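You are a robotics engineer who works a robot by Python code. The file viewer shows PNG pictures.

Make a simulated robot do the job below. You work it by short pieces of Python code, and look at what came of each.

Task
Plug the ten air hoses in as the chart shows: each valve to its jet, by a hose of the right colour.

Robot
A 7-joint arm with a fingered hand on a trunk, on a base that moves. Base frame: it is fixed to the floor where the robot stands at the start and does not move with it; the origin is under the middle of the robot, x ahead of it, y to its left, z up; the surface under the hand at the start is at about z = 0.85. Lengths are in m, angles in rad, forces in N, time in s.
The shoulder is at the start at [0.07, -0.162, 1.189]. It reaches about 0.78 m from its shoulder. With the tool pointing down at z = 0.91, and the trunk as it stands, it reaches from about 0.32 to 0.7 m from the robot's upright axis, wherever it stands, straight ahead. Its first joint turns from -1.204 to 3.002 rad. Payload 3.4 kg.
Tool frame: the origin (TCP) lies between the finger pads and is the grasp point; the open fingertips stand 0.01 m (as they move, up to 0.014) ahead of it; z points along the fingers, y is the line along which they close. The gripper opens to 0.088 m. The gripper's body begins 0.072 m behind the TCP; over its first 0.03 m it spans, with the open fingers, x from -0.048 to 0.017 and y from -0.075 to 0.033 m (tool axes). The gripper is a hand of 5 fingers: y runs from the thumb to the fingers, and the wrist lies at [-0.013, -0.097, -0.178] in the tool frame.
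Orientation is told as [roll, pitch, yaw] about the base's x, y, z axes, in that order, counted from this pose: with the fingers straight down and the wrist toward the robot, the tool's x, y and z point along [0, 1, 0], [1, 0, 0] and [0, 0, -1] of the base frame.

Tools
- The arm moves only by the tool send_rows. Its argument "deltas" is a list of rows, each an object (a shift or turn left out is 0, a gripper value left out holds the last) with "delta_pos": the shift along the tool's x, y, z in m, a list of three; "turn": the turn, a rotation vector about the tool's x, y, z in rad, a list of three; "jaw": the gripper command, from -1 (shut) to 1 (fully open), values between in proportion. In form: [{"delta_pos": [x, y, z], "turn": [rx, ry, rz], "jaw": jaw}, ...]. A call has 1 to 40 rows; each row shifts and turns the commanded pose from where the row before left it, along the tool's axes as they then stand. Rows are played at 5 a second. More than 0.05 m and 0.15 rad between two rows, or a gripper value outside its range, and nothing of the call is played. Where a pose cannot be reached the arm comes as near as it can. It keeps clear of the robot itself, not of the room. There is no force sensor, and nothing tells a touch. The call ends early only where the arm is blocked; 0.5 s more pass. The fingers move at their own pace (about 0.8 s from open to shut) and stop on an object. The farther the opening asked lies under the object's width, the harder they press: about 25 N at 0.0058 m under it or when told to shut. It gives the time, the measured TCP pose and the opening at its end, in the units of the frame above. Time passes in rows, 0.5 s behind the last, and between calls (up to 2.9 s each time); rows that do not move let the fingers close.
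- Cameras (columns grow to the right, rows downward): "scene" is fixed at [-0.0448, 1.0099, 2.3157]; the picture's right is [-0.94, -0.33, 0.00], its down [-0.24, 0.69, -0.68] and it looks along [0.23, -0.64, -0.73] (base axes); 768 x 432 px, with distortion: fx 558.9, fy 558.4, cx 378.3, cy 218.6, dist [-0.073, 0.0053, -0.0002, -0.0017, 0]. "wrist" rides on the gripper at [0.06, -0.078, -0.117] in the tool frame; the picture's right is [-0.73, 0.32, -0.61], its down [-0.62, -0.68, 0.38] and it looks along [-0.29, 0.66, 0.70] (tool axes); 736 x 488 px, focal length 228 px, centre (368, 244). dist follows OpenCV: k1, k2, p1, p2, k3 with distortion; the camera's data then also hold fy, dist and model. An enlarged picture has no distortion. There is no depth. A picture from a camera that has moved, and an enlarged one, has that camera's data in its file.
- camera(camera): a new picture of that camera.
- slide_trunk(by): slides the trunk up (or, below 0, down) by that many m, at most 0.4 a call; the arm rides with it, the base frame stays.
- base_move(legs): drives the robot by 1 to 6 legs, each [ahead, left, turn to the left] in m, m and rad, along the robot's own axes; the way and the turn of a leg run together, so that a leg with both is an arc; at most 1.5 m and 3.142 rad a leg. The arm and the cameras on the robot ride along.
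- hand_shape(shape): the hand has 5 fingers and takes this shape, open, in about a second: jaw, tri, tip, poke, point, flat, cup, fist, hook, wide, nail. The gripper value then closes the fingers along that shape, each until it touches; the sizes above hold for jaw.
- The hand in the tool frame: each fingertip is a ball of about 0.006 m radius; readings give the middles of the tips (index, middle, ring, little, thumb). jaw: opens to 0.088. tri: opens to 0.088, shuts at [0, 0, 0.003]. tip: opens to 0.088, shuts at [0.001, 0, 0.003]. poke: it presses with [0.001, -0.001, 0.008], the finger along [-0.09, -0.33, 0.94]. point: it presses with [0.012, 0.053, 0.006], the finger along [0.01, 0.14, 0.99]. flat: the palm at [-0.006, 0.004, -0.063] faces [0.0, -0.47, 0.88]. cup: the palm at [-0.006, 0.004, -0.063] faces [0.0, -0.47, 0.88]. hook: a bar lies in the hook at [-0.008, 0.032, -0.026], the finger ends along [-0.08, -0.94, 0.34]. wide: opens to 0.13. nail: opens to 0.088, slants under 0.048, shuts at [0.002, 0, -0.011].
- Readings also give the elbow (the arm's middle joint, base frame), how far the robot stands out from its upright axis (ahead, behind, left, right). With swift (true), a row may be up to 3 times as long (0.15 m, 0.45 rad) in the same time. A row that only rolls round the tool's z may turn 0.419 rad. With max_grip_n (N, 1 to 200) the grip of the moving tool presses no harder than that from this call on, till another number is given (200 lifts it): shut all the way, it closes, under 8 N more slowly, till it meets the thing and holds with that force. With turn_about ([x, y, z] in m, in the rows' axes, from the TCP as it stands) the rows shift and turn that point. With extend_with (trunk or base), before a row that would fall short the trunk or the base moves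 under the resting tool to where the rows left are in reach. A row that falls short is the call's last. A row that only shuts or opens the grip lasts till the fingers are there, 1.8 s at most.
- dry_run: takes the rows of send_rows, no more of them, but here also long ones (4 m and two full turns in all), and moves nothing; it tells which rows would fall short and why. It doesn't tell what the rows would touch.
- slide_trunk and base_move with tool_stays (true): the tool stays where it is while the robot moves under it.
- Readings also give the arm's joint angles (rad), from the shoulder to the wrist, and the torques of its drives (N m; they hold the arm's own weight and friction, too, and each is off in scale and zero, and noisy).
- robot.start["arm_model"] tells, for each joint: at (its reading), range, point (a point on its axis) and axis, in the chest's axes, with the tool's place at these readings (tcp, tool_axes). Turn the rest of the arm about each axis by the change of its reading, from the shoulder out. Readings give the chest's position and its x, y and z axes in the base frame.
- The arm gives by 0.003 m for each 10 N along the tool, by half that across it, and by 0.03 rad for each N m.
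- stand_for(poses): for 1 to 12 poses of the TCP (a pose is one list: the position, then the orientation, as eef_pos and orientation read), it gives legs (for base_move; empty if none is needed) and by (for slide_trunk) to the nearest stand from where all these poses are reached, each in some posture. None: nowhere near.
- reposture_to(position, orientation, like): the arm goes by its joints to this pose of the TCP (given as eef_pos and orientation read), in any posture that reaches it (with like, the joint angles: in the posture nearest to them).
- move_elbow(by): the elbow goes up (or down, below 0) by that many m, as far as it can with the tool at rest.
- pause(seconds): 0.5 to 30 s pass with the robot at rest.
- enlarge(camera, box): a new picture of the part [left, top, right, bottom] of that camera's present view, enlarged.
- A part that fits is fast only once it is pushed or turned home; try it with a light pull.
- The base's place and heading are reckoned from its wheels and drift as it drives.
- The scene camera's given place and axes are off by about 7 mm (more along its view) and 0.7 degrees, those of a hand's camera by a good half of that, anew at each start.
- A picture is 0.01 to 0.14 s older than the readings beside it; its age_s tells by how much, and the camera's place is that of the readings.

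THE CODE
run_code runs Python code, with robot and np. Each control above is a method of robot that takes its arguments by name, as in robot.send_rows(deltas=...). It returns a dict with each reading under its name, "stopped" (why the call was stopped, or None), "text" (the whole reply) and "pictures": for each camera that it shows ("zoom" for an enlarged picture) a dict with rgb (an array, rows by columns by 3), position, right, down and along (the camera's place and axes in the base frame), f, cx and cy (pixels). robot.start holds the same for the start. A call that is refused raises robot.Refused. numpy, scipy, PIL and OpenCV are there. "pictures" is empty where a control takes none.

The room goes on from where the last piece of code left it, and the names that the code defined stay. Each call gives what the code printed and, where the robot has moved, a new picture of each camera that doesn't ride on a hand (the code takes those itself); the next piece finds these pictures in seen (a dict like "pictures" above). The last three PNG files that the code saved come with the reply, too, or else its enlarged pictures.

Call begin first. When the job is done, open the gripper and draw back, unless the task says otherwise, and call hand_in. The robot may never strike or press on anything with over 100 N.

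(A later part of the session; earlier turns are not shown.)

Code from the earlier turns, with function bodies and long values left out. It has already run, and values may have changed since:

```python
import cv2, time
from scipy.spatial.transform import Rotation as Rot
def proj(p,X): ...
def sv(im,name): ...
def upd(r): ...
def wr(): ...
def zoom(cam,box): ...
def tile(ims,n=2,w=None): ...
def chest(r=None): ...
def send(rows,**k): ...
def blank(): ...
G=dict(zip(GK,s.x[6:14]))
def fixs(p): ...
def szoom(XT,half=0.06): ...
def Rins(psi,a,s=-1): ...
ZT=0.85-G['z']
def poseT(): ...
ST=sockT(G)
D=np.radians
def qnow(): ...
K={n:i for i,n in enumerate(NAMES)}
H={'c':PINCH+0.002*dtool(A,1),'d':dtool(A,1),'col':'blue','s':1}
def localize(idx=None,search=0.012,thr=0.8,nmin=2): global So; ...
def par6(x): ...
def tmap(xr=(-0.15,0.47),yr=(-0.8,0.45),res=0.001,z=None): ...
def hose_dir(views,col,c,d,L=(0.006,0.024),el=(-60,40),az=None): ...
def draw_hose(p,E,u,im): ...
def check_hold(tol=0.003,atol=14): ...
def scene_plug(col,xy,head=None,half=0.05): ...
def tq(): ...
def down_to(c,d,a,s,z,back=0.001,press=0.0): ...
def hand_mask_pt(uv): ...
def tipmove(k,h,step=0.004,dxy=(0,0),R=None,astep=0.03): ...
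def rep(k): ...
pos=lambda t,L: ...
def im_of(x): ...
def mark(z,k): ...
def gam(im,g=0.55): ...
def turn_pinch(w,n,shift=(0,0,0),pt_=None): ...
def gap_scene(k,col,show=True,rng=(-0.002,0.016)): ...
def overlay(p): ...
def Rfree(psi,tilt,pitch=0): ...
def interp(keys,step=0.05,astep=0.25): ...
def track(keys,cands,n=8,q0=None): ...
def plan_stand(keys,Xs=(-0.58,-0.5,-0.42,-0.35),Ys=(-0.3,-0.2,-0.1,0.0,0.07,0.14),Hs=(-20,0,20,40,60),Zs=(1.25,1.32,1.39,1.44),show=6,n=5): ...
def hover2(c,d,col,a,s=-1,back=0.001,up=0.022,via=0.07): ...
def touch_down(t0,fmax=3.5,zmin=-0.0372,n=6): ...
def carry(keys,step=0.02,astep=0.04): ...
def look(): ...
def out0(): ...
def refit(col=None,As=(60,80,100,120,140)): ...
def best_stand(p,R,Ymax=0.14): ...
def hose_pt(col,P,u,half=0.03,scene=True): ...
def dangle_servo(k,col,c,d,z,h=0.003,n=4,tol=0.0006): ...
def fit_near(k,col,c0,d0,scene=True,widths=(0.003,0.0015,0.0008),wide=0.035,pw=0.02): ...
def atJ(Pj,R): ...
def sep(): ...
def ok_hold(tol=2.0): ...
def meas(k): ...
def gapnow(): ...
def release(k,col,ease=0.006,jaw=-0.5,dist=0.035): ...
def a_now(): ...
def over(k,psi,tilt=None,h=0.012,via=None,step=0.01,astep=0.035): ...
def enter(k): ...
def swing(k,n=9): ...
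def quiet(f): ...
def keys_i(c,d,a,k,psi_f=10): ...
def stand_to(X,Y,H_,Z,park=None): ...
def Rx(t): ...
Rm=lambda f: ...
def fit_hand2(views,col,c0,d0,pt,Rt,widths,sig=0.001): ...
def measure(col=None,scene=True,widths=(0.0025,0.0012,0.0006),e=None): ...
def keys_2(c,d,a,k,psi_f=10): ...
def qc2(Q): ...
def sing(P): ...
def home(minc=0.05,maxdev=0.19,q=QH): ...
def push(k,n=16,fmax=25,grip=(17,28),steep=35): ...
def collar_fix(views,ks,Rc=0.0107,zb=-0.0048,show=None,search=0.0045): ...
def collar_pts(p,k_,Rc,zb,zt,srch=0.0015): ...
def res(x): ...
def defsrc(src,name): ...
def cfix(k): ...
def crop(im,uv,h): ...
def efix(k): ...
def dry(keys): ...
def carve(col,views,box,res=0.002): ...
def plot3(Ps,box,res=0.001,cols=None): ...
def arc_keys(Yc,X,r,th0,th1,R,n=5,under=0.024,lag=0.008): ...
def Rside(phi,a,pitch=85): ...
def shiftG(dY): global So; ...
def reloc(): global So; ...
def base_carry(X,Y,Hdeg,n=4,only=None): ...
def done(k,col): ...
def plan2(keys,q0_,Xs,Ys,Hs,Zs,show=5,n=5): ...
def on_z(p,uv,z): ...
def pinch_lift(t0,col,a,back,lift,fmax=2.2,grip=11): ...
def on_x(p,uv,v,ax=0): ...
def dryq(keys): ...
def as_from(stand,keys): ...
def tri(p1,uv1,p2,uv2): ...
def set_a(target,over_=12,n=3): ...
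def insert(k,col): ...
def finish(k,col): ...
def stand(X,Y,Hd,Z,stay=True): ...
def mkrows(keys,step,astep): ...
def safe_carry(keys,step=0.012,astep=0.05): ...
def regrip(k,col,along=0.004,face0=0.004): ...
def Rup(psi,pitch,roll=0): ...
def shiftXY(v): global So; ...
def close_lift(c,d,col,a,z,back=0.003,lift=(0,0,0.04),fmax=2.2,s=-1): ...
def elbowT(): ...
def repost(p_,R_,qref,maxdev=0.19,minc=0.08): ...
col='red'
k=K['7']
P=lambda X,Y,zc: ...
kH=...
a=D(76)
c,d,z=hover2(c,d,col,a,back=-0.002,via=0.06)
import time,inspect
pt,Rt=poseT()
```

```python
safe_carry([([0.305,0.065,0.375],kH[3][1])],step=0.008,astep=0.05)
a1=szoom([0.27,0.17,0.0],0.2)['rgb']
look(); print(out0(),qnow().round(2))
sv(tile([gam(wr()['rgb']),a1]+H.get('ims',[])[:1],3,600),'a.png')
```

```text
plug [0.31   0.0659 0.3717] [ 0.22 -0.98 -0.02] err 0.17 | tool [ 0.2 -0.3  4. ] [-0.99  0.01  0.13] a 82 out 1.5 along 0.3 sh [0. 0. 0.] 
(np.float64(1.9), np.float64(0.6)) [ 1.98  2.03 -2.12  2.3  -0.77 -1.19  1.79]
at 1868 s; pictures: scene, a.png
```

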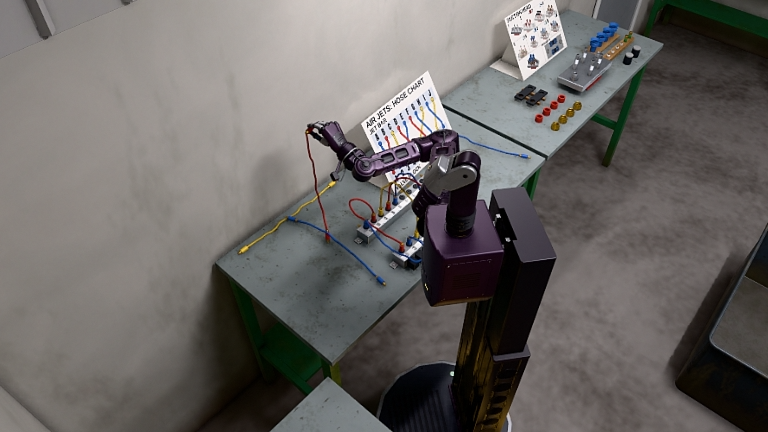

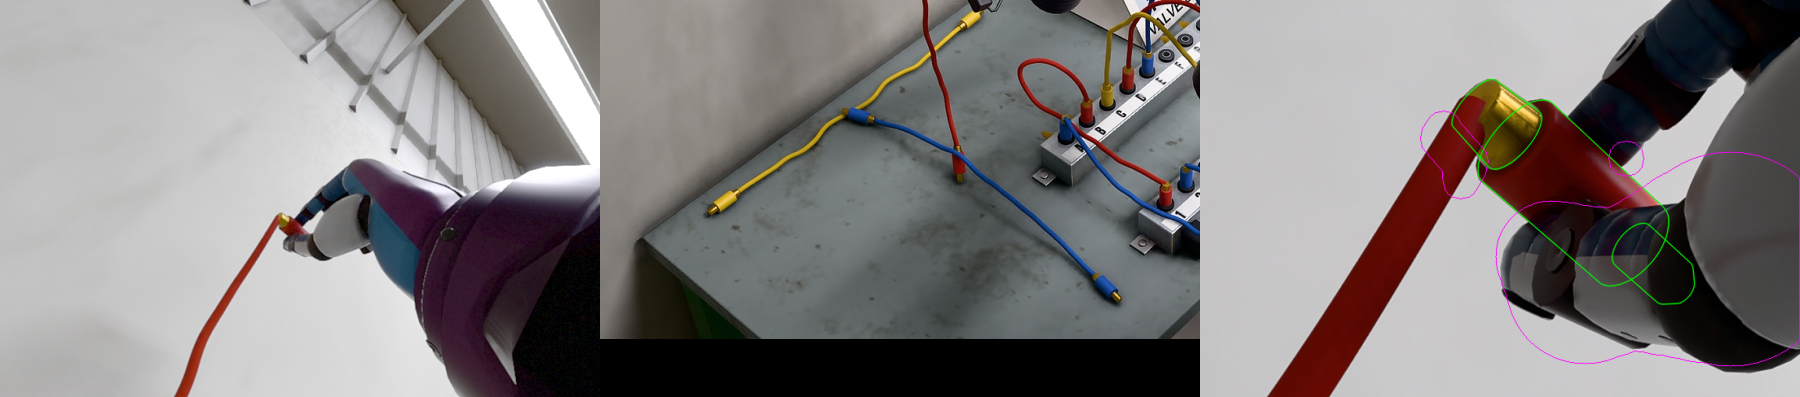

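```python
p=robot.camera(camera='scene')['pictures']['scene']
z1=zoom('scene',[305,215,350,255]); w=wr()
sv(tile([z1['rgb'],gam(w['rgb'])],2,800),'a.png')
print(poseT()[0].round(3))
pf=fixs(p) if 'fixs' in globals() else p
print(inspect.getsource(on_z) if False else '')
zz=szoom([0.27,0.1,0.0],0.08)
sv(zz['rgb'],'b.png')
```

```text
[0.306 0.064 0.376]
at 1868 s; pictures: a.png, b.png
```

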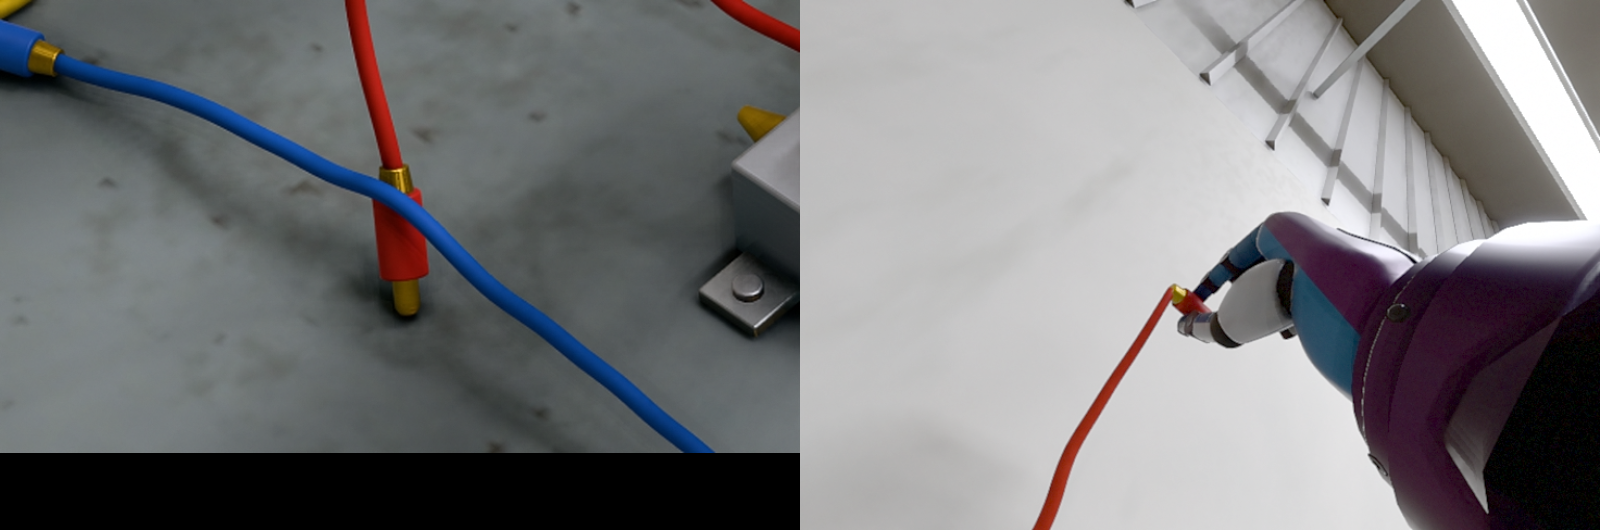

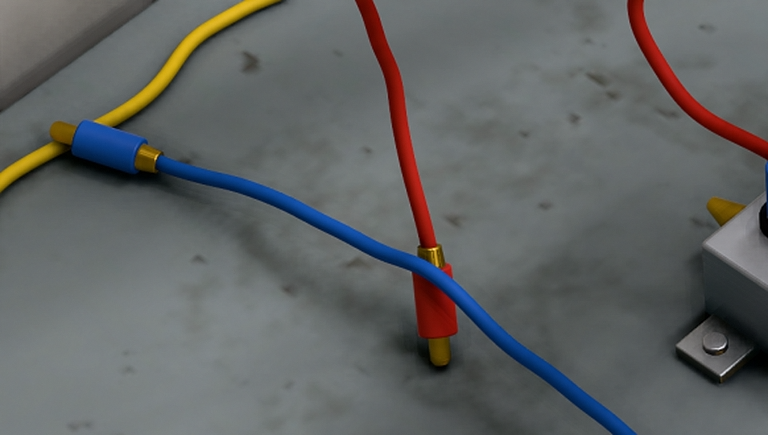

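```python
pt,Rt=poseT()
kk=[(pt+[0,0.01,-0.012],Rt),(pt+[-0.01,0.12,-0.025],Rt)]
print(dryq(kk))
safe_carry(kk,step=0.012)
a1=szoom([0.27,0.12,0.0],0.13)['rgb']
look(); print(out0(),qnow().round(2))
sv(tile([a1]+H.get('ims',[])[:1],2,800),'a.png')
```

```text
(False, 'would fall short: row 3 (row 3: joint 3, 6 at its end (1 is at the shoulder); short by 0.055 m and 0.0 rad; another posture of the arm reaches the las')
Traceback (most recent call last):
  File "code329", line 4, in <module>
    safe_carry(kk,step=0.012)
    ~~~~~~~~~~^^^^^^^^^^^^^^^
  File "code268", line 10, in safe_carry
    if 'every row is in reach' not in t: raise RuntimeError('part %d: '%(i//40)+t[:250])
                                         ^^^^^^^^^^^^^^^^^^^^^^^^^^^^^^^^^^^^^^^^^^^^^^^
RuntimeError: part 0: would fall short: row 8, 9, 10, 11, 12 (row 8: joint 3, 6 at its end (1 is at the shoulder); short by 0.011 m and 0.0 rad; another posture of the arm reaches the last pose; with extend_with the robot looks for a place from which the rows are in reach
at 1868 s; pictures: scene
```

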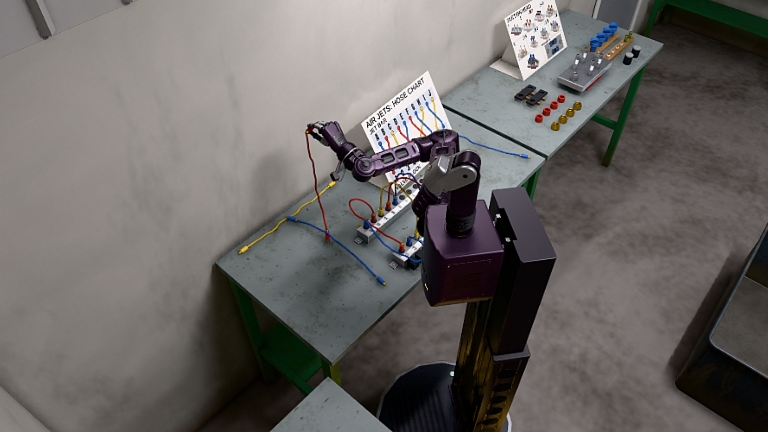

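```python
pt,Rt=poseT()
for ps in (5,15,25):
    kk=[(pt+[0,0.01,-0.012],Rt),(pt+[-0.01,0.12,-0.025],Rup(ps,80,0))]
    ok,t=dryq(kk); print(ps,ok,t)
    if ok and ps>5: break
if ok:
    safe_carry(kk,step=0.012)
a1=szoom([0.27,0.12,0.0],0.13)['rgb']
look(); print(out0(),qnow().round(2))
sv(tile([a1]+H.get('ims',[])[:1],2,800),'a.png')
```

```text
5 False would fall short: row 3 (row 3: joint 3, 6 at its end (1 is at the shoulder); short by 0.054 m and 0.0 rad; another posture of the arm reaches the las
15 True every row is in reach
plug [0.2971 0.1878 0.349 ] [ 0.41 -0.91 -0.09] err 0.20 | tool [1.1 0.2 3.8] [-0.98 -0.08  0.16] a 81 out 1.4 along -0.6 sh [0. 0. 0.] 
(np.float64(1.1), np.float64(-0.7)) [ 2.02  1.66 -2.35  2.28 -0.77 -1.42  1.88]
at 1871 s; pictures: scene, a.png
```

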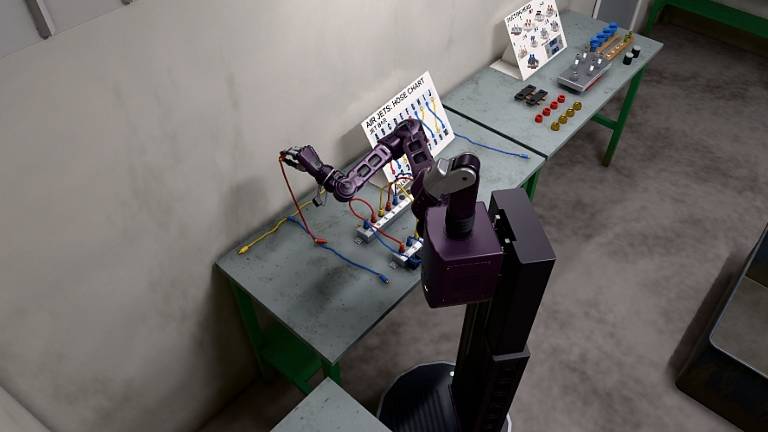

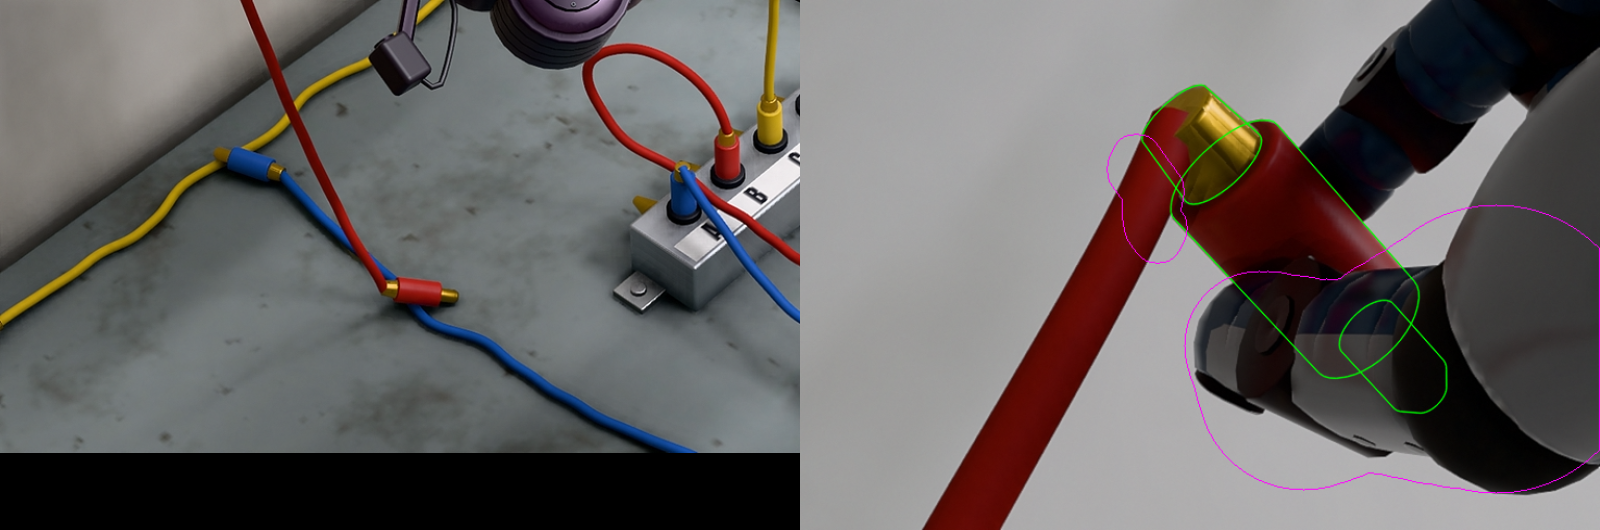

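```python
upd(robot.slide_trunk(by=float(1.44-chest()[0][2])))
pt,Rt=poseT(); print(pt.round(3),chest()[0].round(3),qnow().round(2))
kk=[([0.27,0.15,0.60],Rup(12,80,0))]
ok,t=dryq(kk); print(ok,t)
if ok: safe_carry(kk,step=0.015)
look(); print(out0(),qnow().round(2),elbowT())
a1=szoom([0.27,0.15,0.2],0.35)['rgb']
sv(tile([a1]+H.get('ims',[])[:1],2,800),'a.png')
```

```text
[0.294 0.185 0.521] [0.039 0.098 1.44 ] [ 2.08  1.66 -2.4   2.28 -0.77 -1.42  1.88]
True every row is in reach
plug [0.2727 0.151  0.5975] [ 0.28 -0.96 -0.03] err 0.16 | tool [ 0.8 -0.5  3.5] [-1.   -0.01  0.07] a 86 out 1.1 along -0.4 sh [0. 0. 0.] 
(np.float64(1.7), np.float64(-0.0)) [ 2.16  1.82 -2.1   2.45 -0.52 -1.31  1.55] [ 0.055 -0.159  0.503]
at 1877 s; pictures: scene, a.png
```

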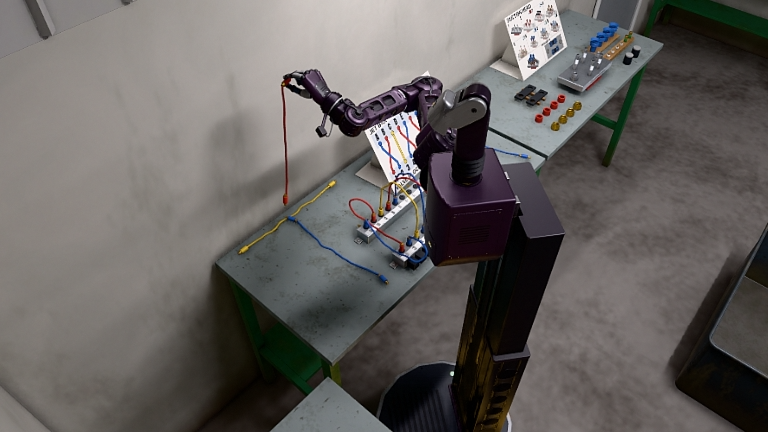

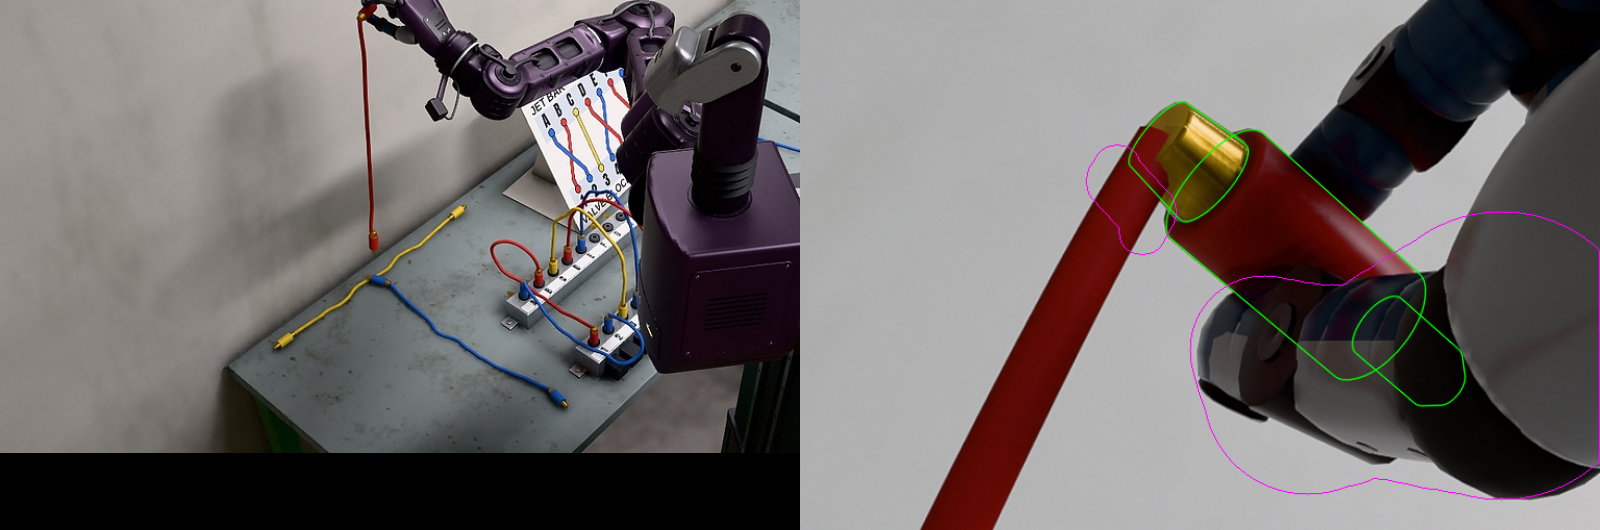

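```python
k=K['7']
Rf=Rins(D(10),D(52))
def slerpR(Ra,Rb,t): return Rot.from_rotvec(t*Rot.from_matrix(Rb@Ra.T).as_rotvec()).as_matrix()@Ra
kL=[([0.17,-0.60,0.50],Rup(-10,85,0)),([0.14,-0.56,0.36],Rup(-10,80,0)),([0.10,-0.42,0.27],Rup(0,65,10)),([0.07,-0.30,0.14],slerpR(Rup(0,60,15),Rf,0.5)),(ST[k]+[0.03,-0.01,0.06],Rf),(ST[k]+[0,0,0.035],Rf),(ST[k]+[0,0,0.01],Rins(D(10),D(33)))]
t0=time.time()
plan_stand(kL,Xs=(-0.66,-0.6,-0.54,-0.48),Ys=(-0.5,-0.42,-0.34,-0.26,-0.18),Hs=(-20,0,20,40),Zs=(1.32,1.38,1.44))
print(time.time()-t0); blank()
```

```text
here [40. 40. 40. 40.]
[-0.54 -0.18] 0 1.32 score 0.48 worst 0.29 [ 0.98  0.64 -0.13  1.11  0.05  0.04  0.5 ] [ 0.72  0.6  -1.14  1.37  1.09 -0.51  0.61]
[-0.54 -0.26] 0 1.32 score 0.54 worst 0.33 [ 0.91  0.5  -0.12  1.34 -0.51 -0.17  0.93] [ 0.8   0.44 -1.28  1.34  0.81 -0.51  0.96]
[-0.6  -0.34] 20 1.32 score 0.59 worst 0.34 [ 0.82  0.93 -0.29  1.37 -0.92 -0.46  1.63] [ 0.74  0.56 -1.08  1.22  0.76 -0.5   1.06]
[-0.48 -0.18] -20 1.32 score 0.62 worst 0.38 [ 1.05  0.31 -0.31  1.17 -0.04 -0.    0.55] [ 0.86  0.33 -1.44  1.38  1.02 -0.5   0.69]
[-0.6  -0.26] 20 1.32 score 0.64 worst 0.36 [ 0.78  0.81  0.16  1.19 -0.77 -0.06  1.23] [ 0.59  0.71 -0.88  1.31  0.97 -0.51  0.75]
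[-0.48 -0.18] 0 1.38 score 0.72 worst 0.45 [ 0.62  0.64  0.09  1.44 -0.08 -0.    0.62] [ 0.78  0.66 -1.56  1.42  0.55 -0.22  1.31]
2.879047393798828
at 1877 s; pictures: n.png
```

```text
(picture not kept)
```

```python
kk=[([0.23,0.11,0.63],Rup(8,88,0))]
ok,t=dryq(kk); print(ok,t)
if ok: safe_carry(kk,step=0.015)
print(qnow().round(2))
stand(-0.50,0.10,15,1.44,stay=True)
look(); print(out0(),qnow().round(2),elbowT())
a1=szoom([0.2,0.1,0.35],0.4)['rgb']
sv(tile([a1]+H.get('ims',[])[:1],2,800),'a.png')
```

```text
False would fall short: row 1 (row 1: joint 4 at its end (1 is at the shoulder); short by 0.037 m and 0.087 rad; the last pose is in reach with the trunk mo
[ 2.16  1.82 -2.1   2.45 -0.52 -1.31  1.55]
base [-0.4971  0.1017  0.2526] None
chest 1.438 [ 1.82  0.52 -2.05  1.32 -0.48 -1.05  2.28] [0.272 0.141 0.601]
plug [0.2754 0.1411 0.5981] [ 0.25 -0.97 -0.01] err 0.17 | tool [ 0.5 -0.1  3.3] [-1.    0.    0.06] a 87 out 0.8 along -0.1 sh [0. 0. 0.] 
(np.float64(1.0), np.float64(-0.0)) [ 1.82  0.52 -2.05  1.32 -0.48 -1.05  2.28] [-0.085 -0.098  0.601]
at 1891 s; pictures: scene, a.png
```

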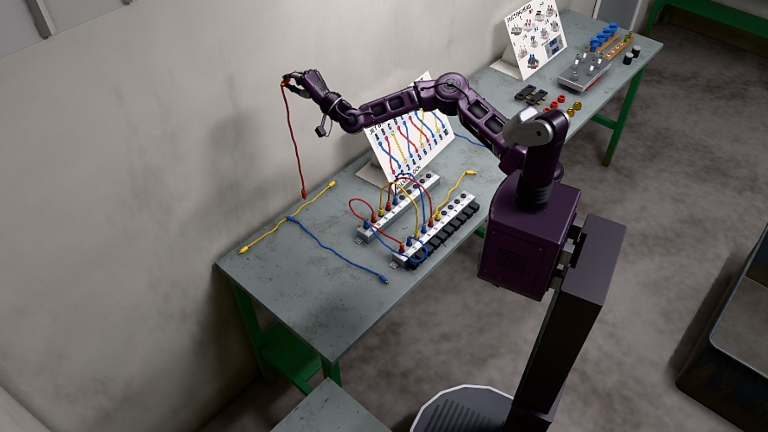

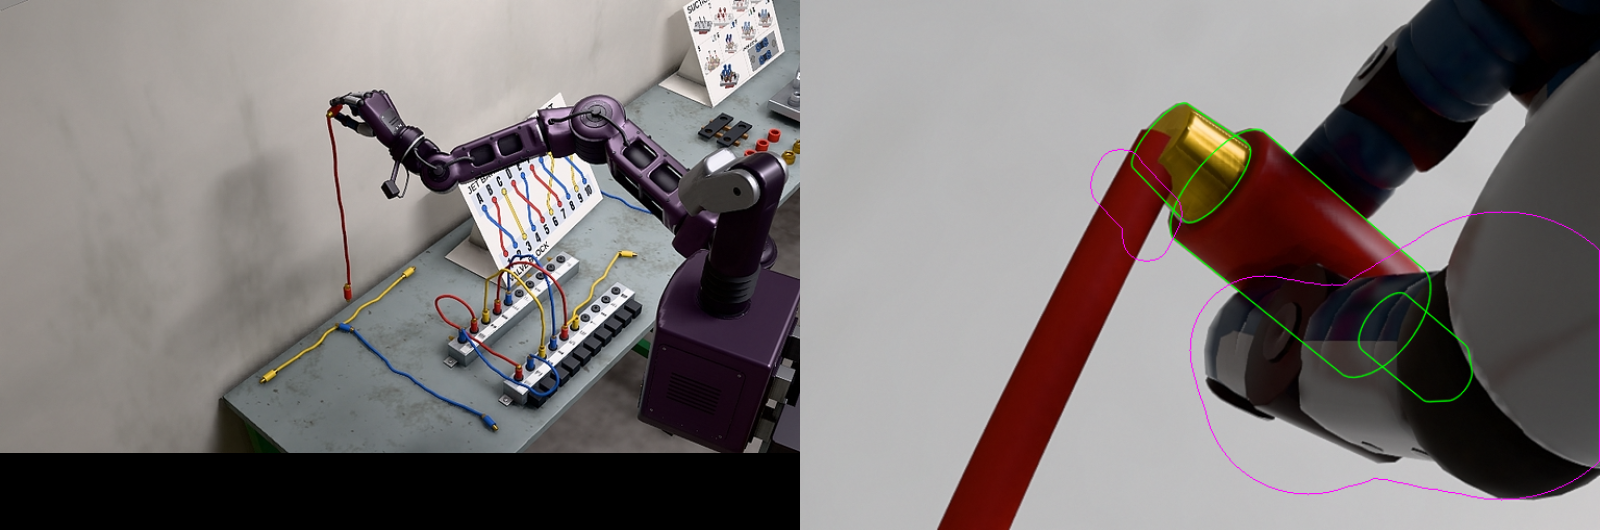

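```python
r=upd(robot.move_elbow(by=-0.15)); print(r['stopped'],qnow().round(2),elbowT())
pt,Rt=poseT()
for pi in (110,100,90):
    kk=[([0.255,0.12,0.635],Rup(12,pi,0))]
    ok,t=dryq(kk); print(pi,ok,t)
    if ok: break
if ok: safe_carry(kk,step=0.015)
look(); print(out0(),qnow().round(2),elbowT())
base_carry(-0.54,-0.22,0,n=3)
look(); print(out0(),qnow().round(2),elbowT())
a1=szoom([0.15,-0.35,0.25],0.4)['rgb']
sv(tile([a1]+H.get('ims',[])[:1],2,800),'a.png')
```

```text
None [ 1.57  0.58 -1.48  1.32 -0.59 -0.85  1.9 ] [-0.082 -0.109  0.518]
110 True every row is in reach
plug [0.2578 0.1185 0.6368] [ 0.31 -0.95  0.07] err 0.48 | tool [0.  1.3 6.1] [-0.99  0.03  0.13] a 83 out 3.5 along 0.8 sh [0. 0. 0.] 
(np.float64(1.8), np.float64(-0.4)) [ 1.46  0.51 -1.47  1.07 -1.32 -1.1   2.46] [-0.083 -0.09   0.49 ]
base [-0.535 -0.22  -0.008] tool [ 0.186 -0.401  0.635] aim [ 0.19  -0.391] None
plug [ 0.192  -0.3967  0.6379] [ 0.09 -1.    0.03] err 0.49 | tool [0.1 2.  7.1] [-0.99 -0.02  0.14] a 82 out 4.6 along 0.9 sh [0. 0. 0.] 
(np.float64(1.9), np.float64(-1.0)) [ 1.46  0.51 -1.47  1.07 -1.33 -1.1   2.46] [-0.188 -0.51   0.488]
at 1906 s; pictures: scene, a.png
```

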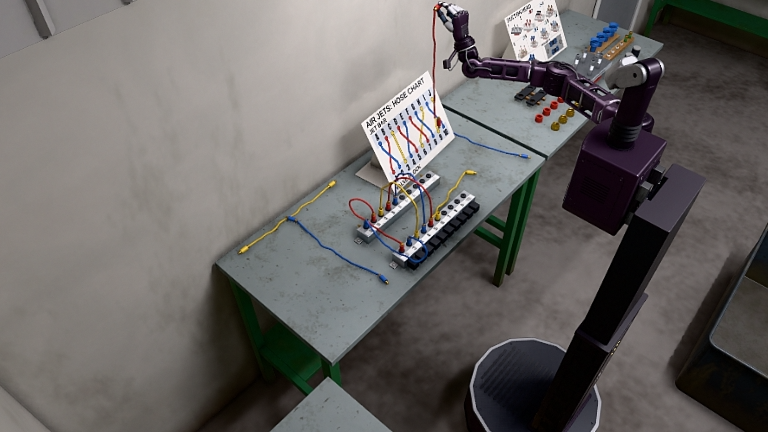

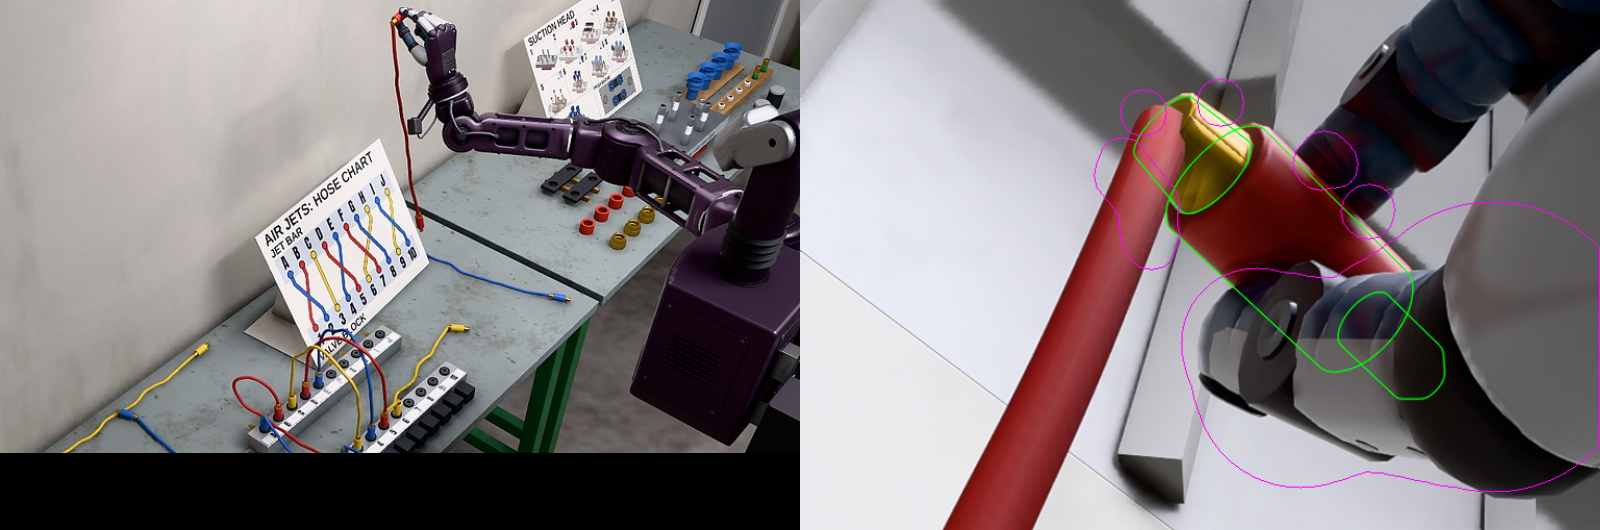

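```python
safe_carry([([0.17,-0.45,0.63],Rup(0,88,0))],step=0.015)
upd(robot.slide_trunk(by=float(1.33-chest()[0][2])))
print(poseT()[0].round(3),qnow().round(2))
Rf=Rins(D(-10),D(52))
kL=[([0.16,-0.60,0.45],Rup(-10,85,0)),([0.15,-0.59,0.38],Rup(-10,82,0)),([0.135,-0.53,0.35],Rup(-10,78,0)),([0.10,-0.42,0.31],Rup(-5,65,5)),([0.07,-0.32,0.22],slerpR(Rup(-5,65,5),Rf,0.5)),([0.04,-0.265,0.12],Rf),(ST[k]+[0.02,-0.01,0.06],Rf),(ST[k]+[0,0,0.03],Rf),(ST[k]+[0,0,0.01],Rins(D(-10),D(33)))]
ok,t=dryq(kL); print(ok,t)
if ok: safe_carry(kL[:1],step=0.012)
robot.pause(seconds=3)
look(); print(out0(),qnow().round(2),elbowT())
a1=szoom([0.15,-0.5,0.15],0.33)['rgb']
sv(tile([a1]+H.get('ims',[])[:1],2,800),'a.png')
```

```text
[ 0.171 -0.446  0.538] [ 1.52  0.81 -1.44  1.47 -0.85 -0.79  2.14]
True every row is in reach
plug [ 0.1639 -0.6016  0.4486] [-0.1  -0.99  0.02] err 0.33 | tool [0.  0.3 4.9] [-1.    0.02  0.07] a 86 out 2.4 along 0.5 sh [0. 0. 0.] 
(np.float64(2.1), np.float64(0.2)) [ 1.36  1.   -1.44  1.32 -1.08 -0.78  2.43] [-0.282 -0.632  0.397]
at 1921 s; pictures: scene, a.png
```

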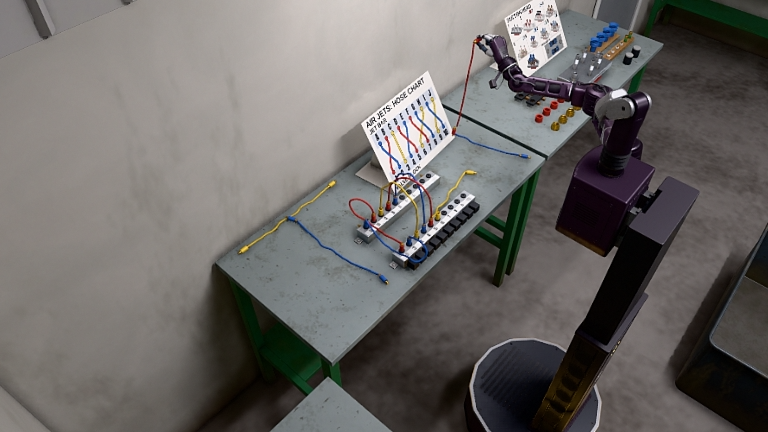

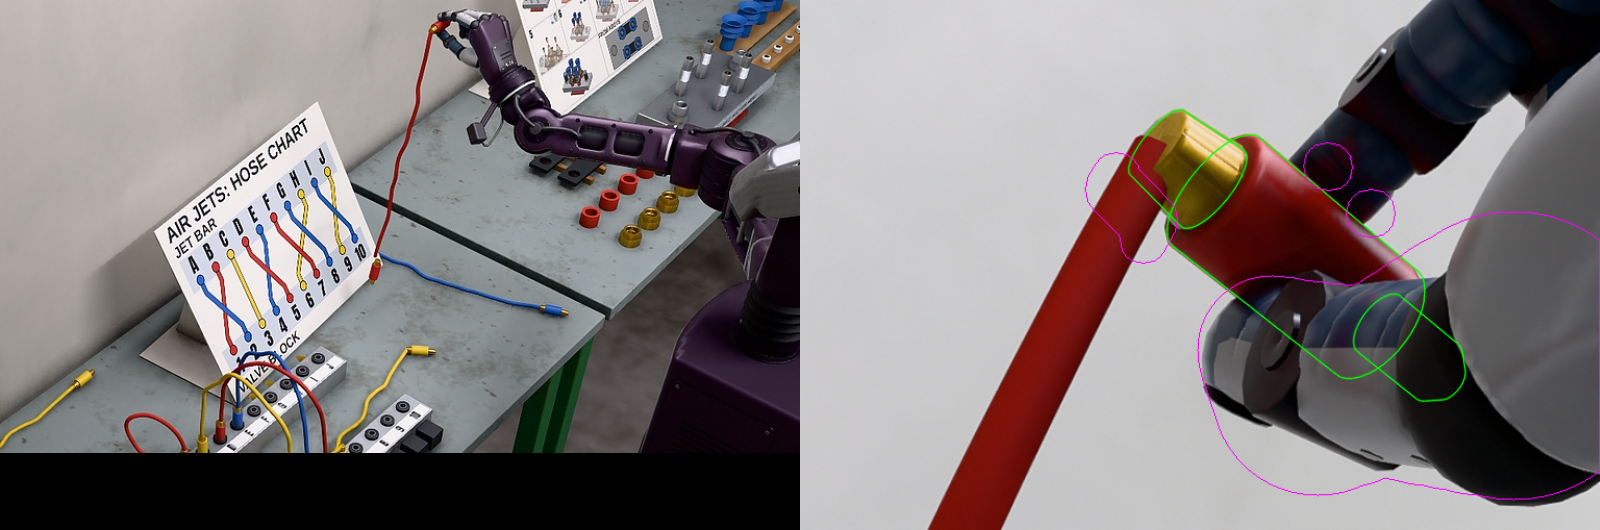

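```python
ims=[]
pt,Rt=poseT(); top=H['cw']-0.022*H['dw']
for i in range(4):
    robot.pause(seconds=2.3)
    z=szoom([0.16,-0.58,0.03],0.09); im=z['rgb'].copy()
    for zz in (0.1,0.03,-0.045):
        u=proj(z,np.array([top[0],top[1],zz])); cv2.circle(im,tuple(int(x) for x in np.ravel(u)),5,(0,255,0),1)
    ims.append(im)
sv(tile(ims,2,700),'a.png')
```

```text
at 1935 s; pictures: scene, a.png
```

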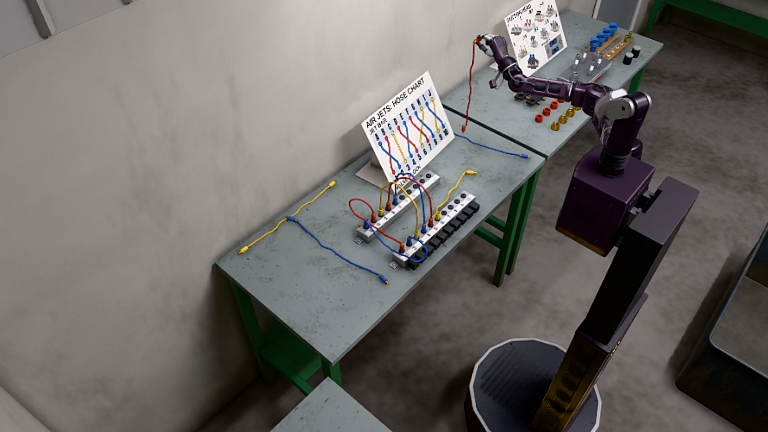

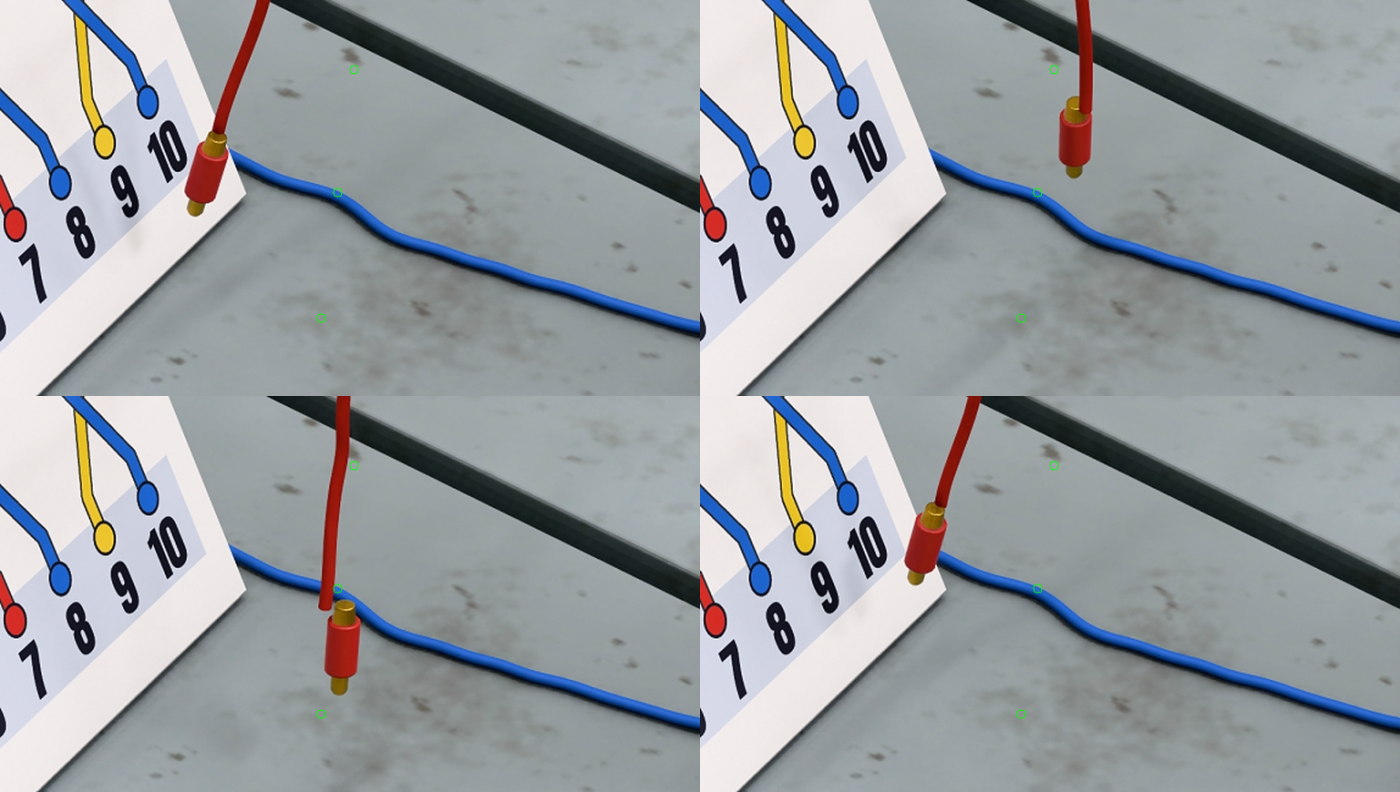

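```python
safe_carry([([0.145,-0.60,0.39],Rup(-10,84,0))],step=0.02)
safe_carry([([0.145,-0.60,0.378],Rup(-10,84,0))],step=0.003)
robot.pause(seconds=2)
ims=[]
for i in range(2):
    z=szoom([0.15,-0.58,-0.01],0.09); im=z['rgb'].copy()
    for xy in ((0.15,-0.58),(0.1,-0.58),(0.15,-0.53)):
        u=proj(z,np.array([*xy,ZT])); cv2.circle(im,tuple(int(x) for x in np.ravel(u)),5,(0,255,0),1)
    ims.append(im); robot.pause(seconds=0.7)
sv(tile(ims,2,700),'a.png')
```

```text
at 1945 s; pictures: scene, a.png
```

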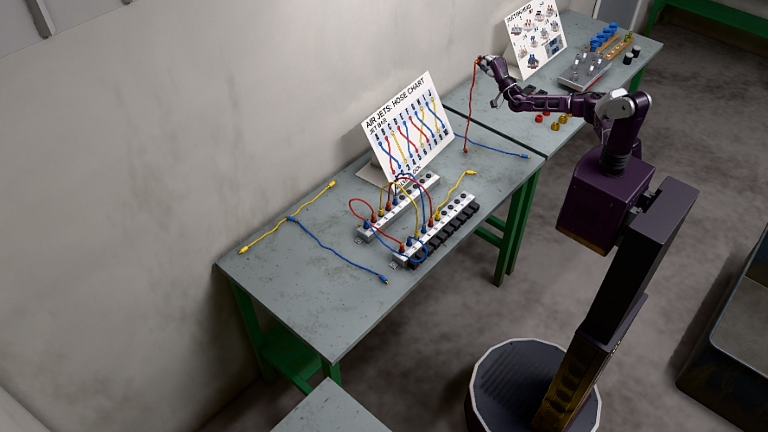

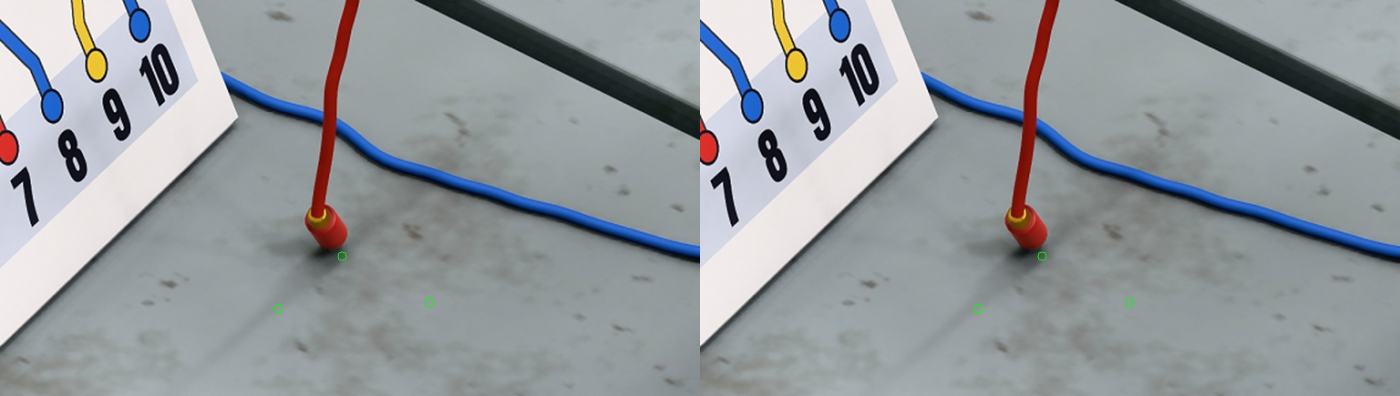

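```python
kL2=[([0.135,-0.53,0.352],Rup(-10,78,0)),([0.10,-0.42,0.32],Rup(-5,65,5)),([0.07,-0.32,0.25],slerpR(Rup(-5,65,5),Rf,0.45))]
safe_carry(kL2,step=0.015,astep=0.06)
look(); print(out0(),qnow().round(2),elbowT())
a1=szoom([0.1,-0.4,0.1],0.3)['rgb']
sv(tile([a1,gam(wr()['rgb'])]+H.get('ims',[])[:1],3,650),'a.png')
```

```text
plug [ 0.0687 -0.3196  0.2486] [-0.03 -0.89 -0.45] err 0.16 | tool [ 1.  -1.4  2.4] [-1.   -0.03  0.01] a 89 out -0.1 along -0.7 sh [0. 0. 0.] 
(np.float64(1.8), np.float64(0.3)) [ 1.17  0.8  -1.47  1.95 -0.12 -1.04  1.98] [-0.251 -0.587  0.344]
at 1951 s; pictures: scene, a.png
```

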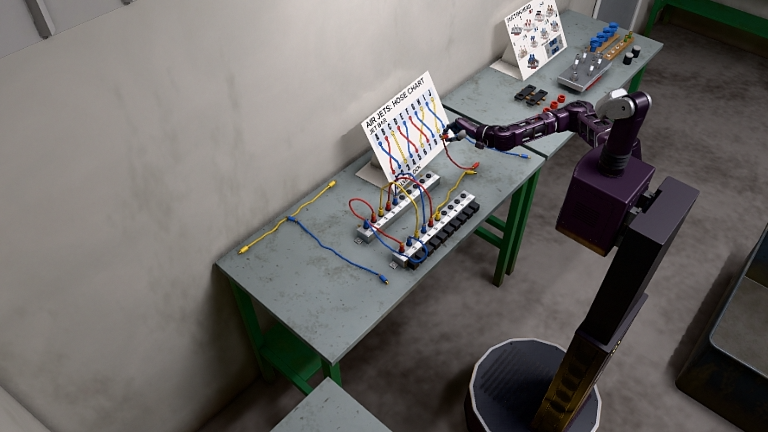

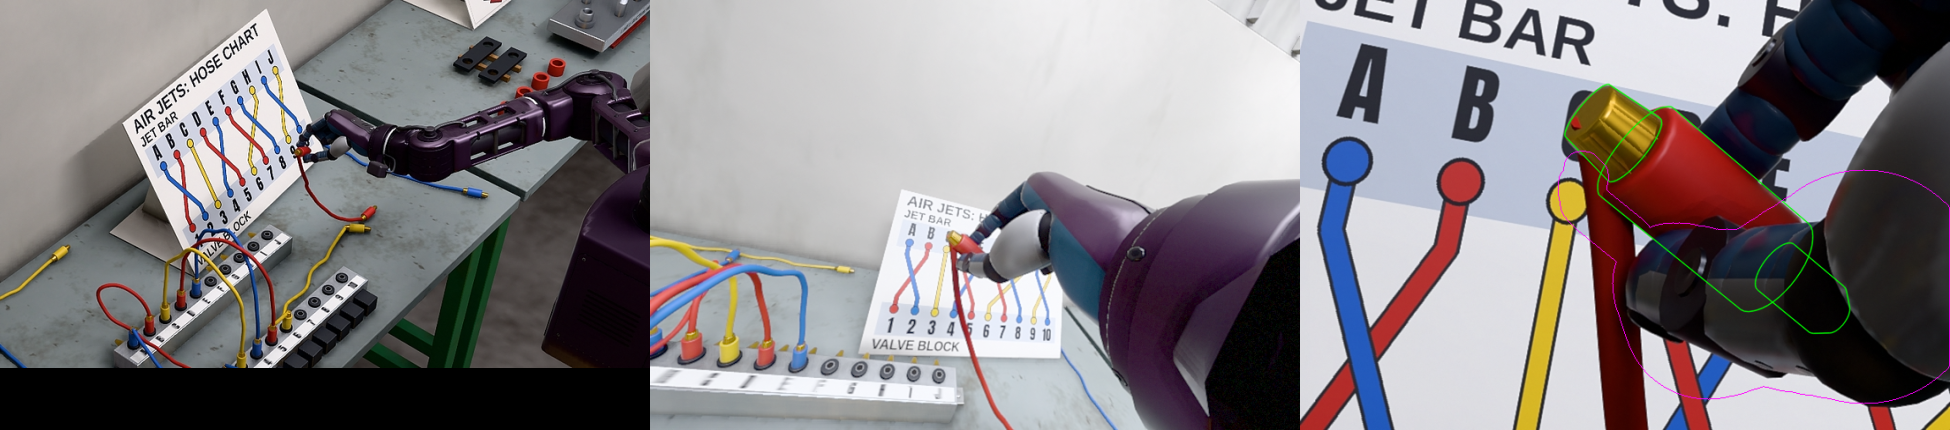

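```python
p=localize(search=0.02); print(G,p['ok'],len(p['obs']))
ov=overlay(p)
a1=szoom([0.09,-0.49,-0.03],0.08)['rgb']
sv(tile([a1,ov if ov is not None else wr()['rgb']],2,900),'a.png')
```

```text
localized ['F', 'G', 'H', 'I', 'J'] res 0.01 shift [ -4.9 -17.4   1.4] turn [-0.3  0.7  6. ]
{'x': np.float64(0.28675811004457563), 'y': np.float64(-0.14734718634757416), 'z': np.float64(0.8953719534188179), 'th': np.float64(-0.4355829491721719), 'pitch': np.float64(0.03773999818209798), 'dx': np.float64(0.1589345083306872), 'dy': 0.0, 'dz': 0.0} True 5
at 1951 s; pictures: a.png
```

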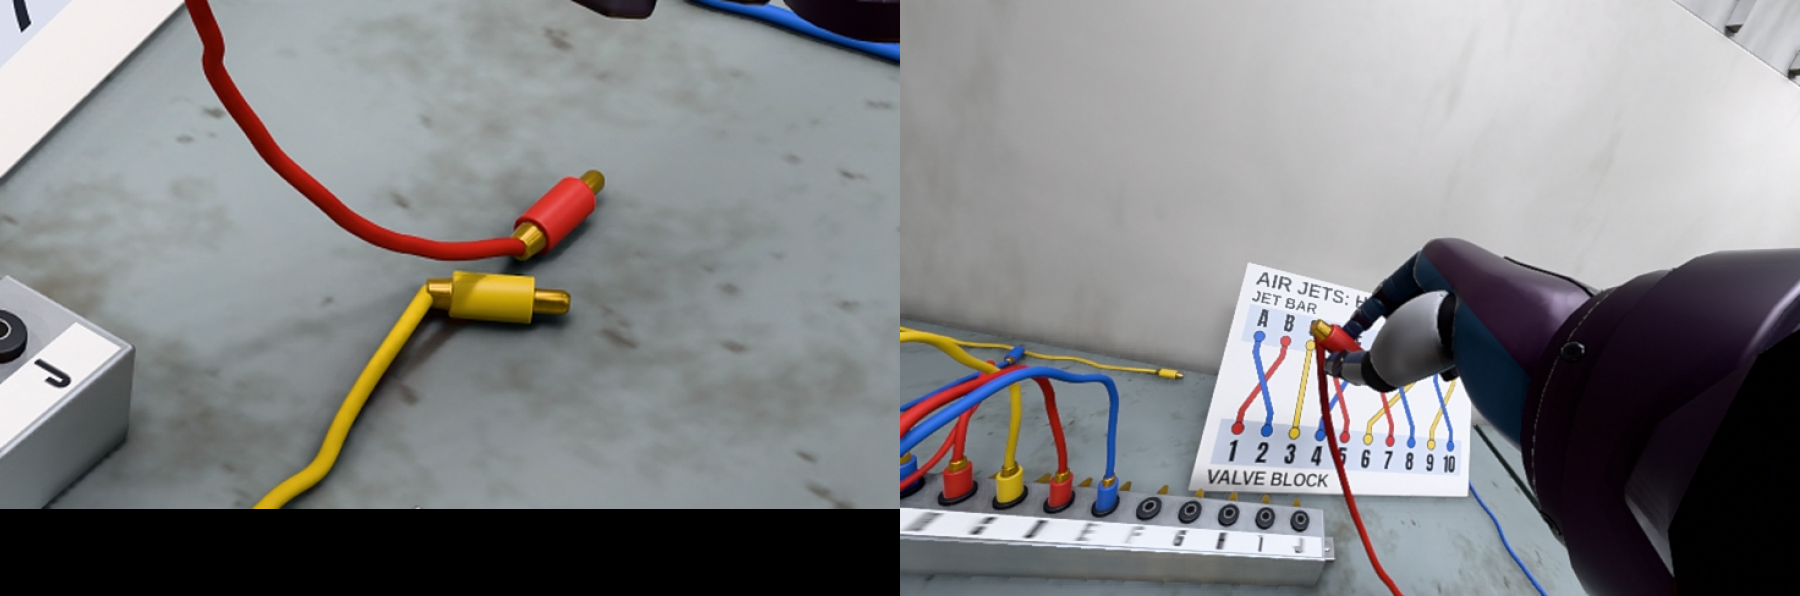

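```python
Rf=Rins(D(-5),D(52))
pt,Rt=poseT(); print(pt.round(3))
kk=[([0.065,-0.27,0.17],slerpR(Rt,Rf,0.6)),([0.055,-0.235,0.085],Rf)]
ok,t=dryq(kk+[(ST[k]+[0,0,0.02],Rf),(ST[k]+[0,0,0.008],Rins(D(-5),D(32)))]); print(ok,t)
if ok: safe_carry(kk,step=0.012,astep=0.05)
look(); print(out0(),qnow().round(2),elbowT())
a1=szoom([0.07,-0.36,0.0],0.2)['rgb']
sv(tile([a1,gam(wr()['rgb'])]+H.get('ims',[])[:1],3,650),'a.png')
```

```text
[ 0.075 -0.305  0.25 ]
True every row is in reach
plug [ 0.055  -0.2325  0.0849] [-0.07 -0.63 -0.77] err 0.13 | tool [ 0.9 -0.9  3.2] [-1.   -0.02 -0.03] a 92 out 0.7 along -0.6 sh [0. 0. 0.] 
(np.float64(2.0), np.float64(0.0)) [ 1.07  0.62 -1.64  1.37  0.34 -0.13  2.06] [-0.232 -0.527  0.303]
at 1955 s; pictures: scene, a.png
```

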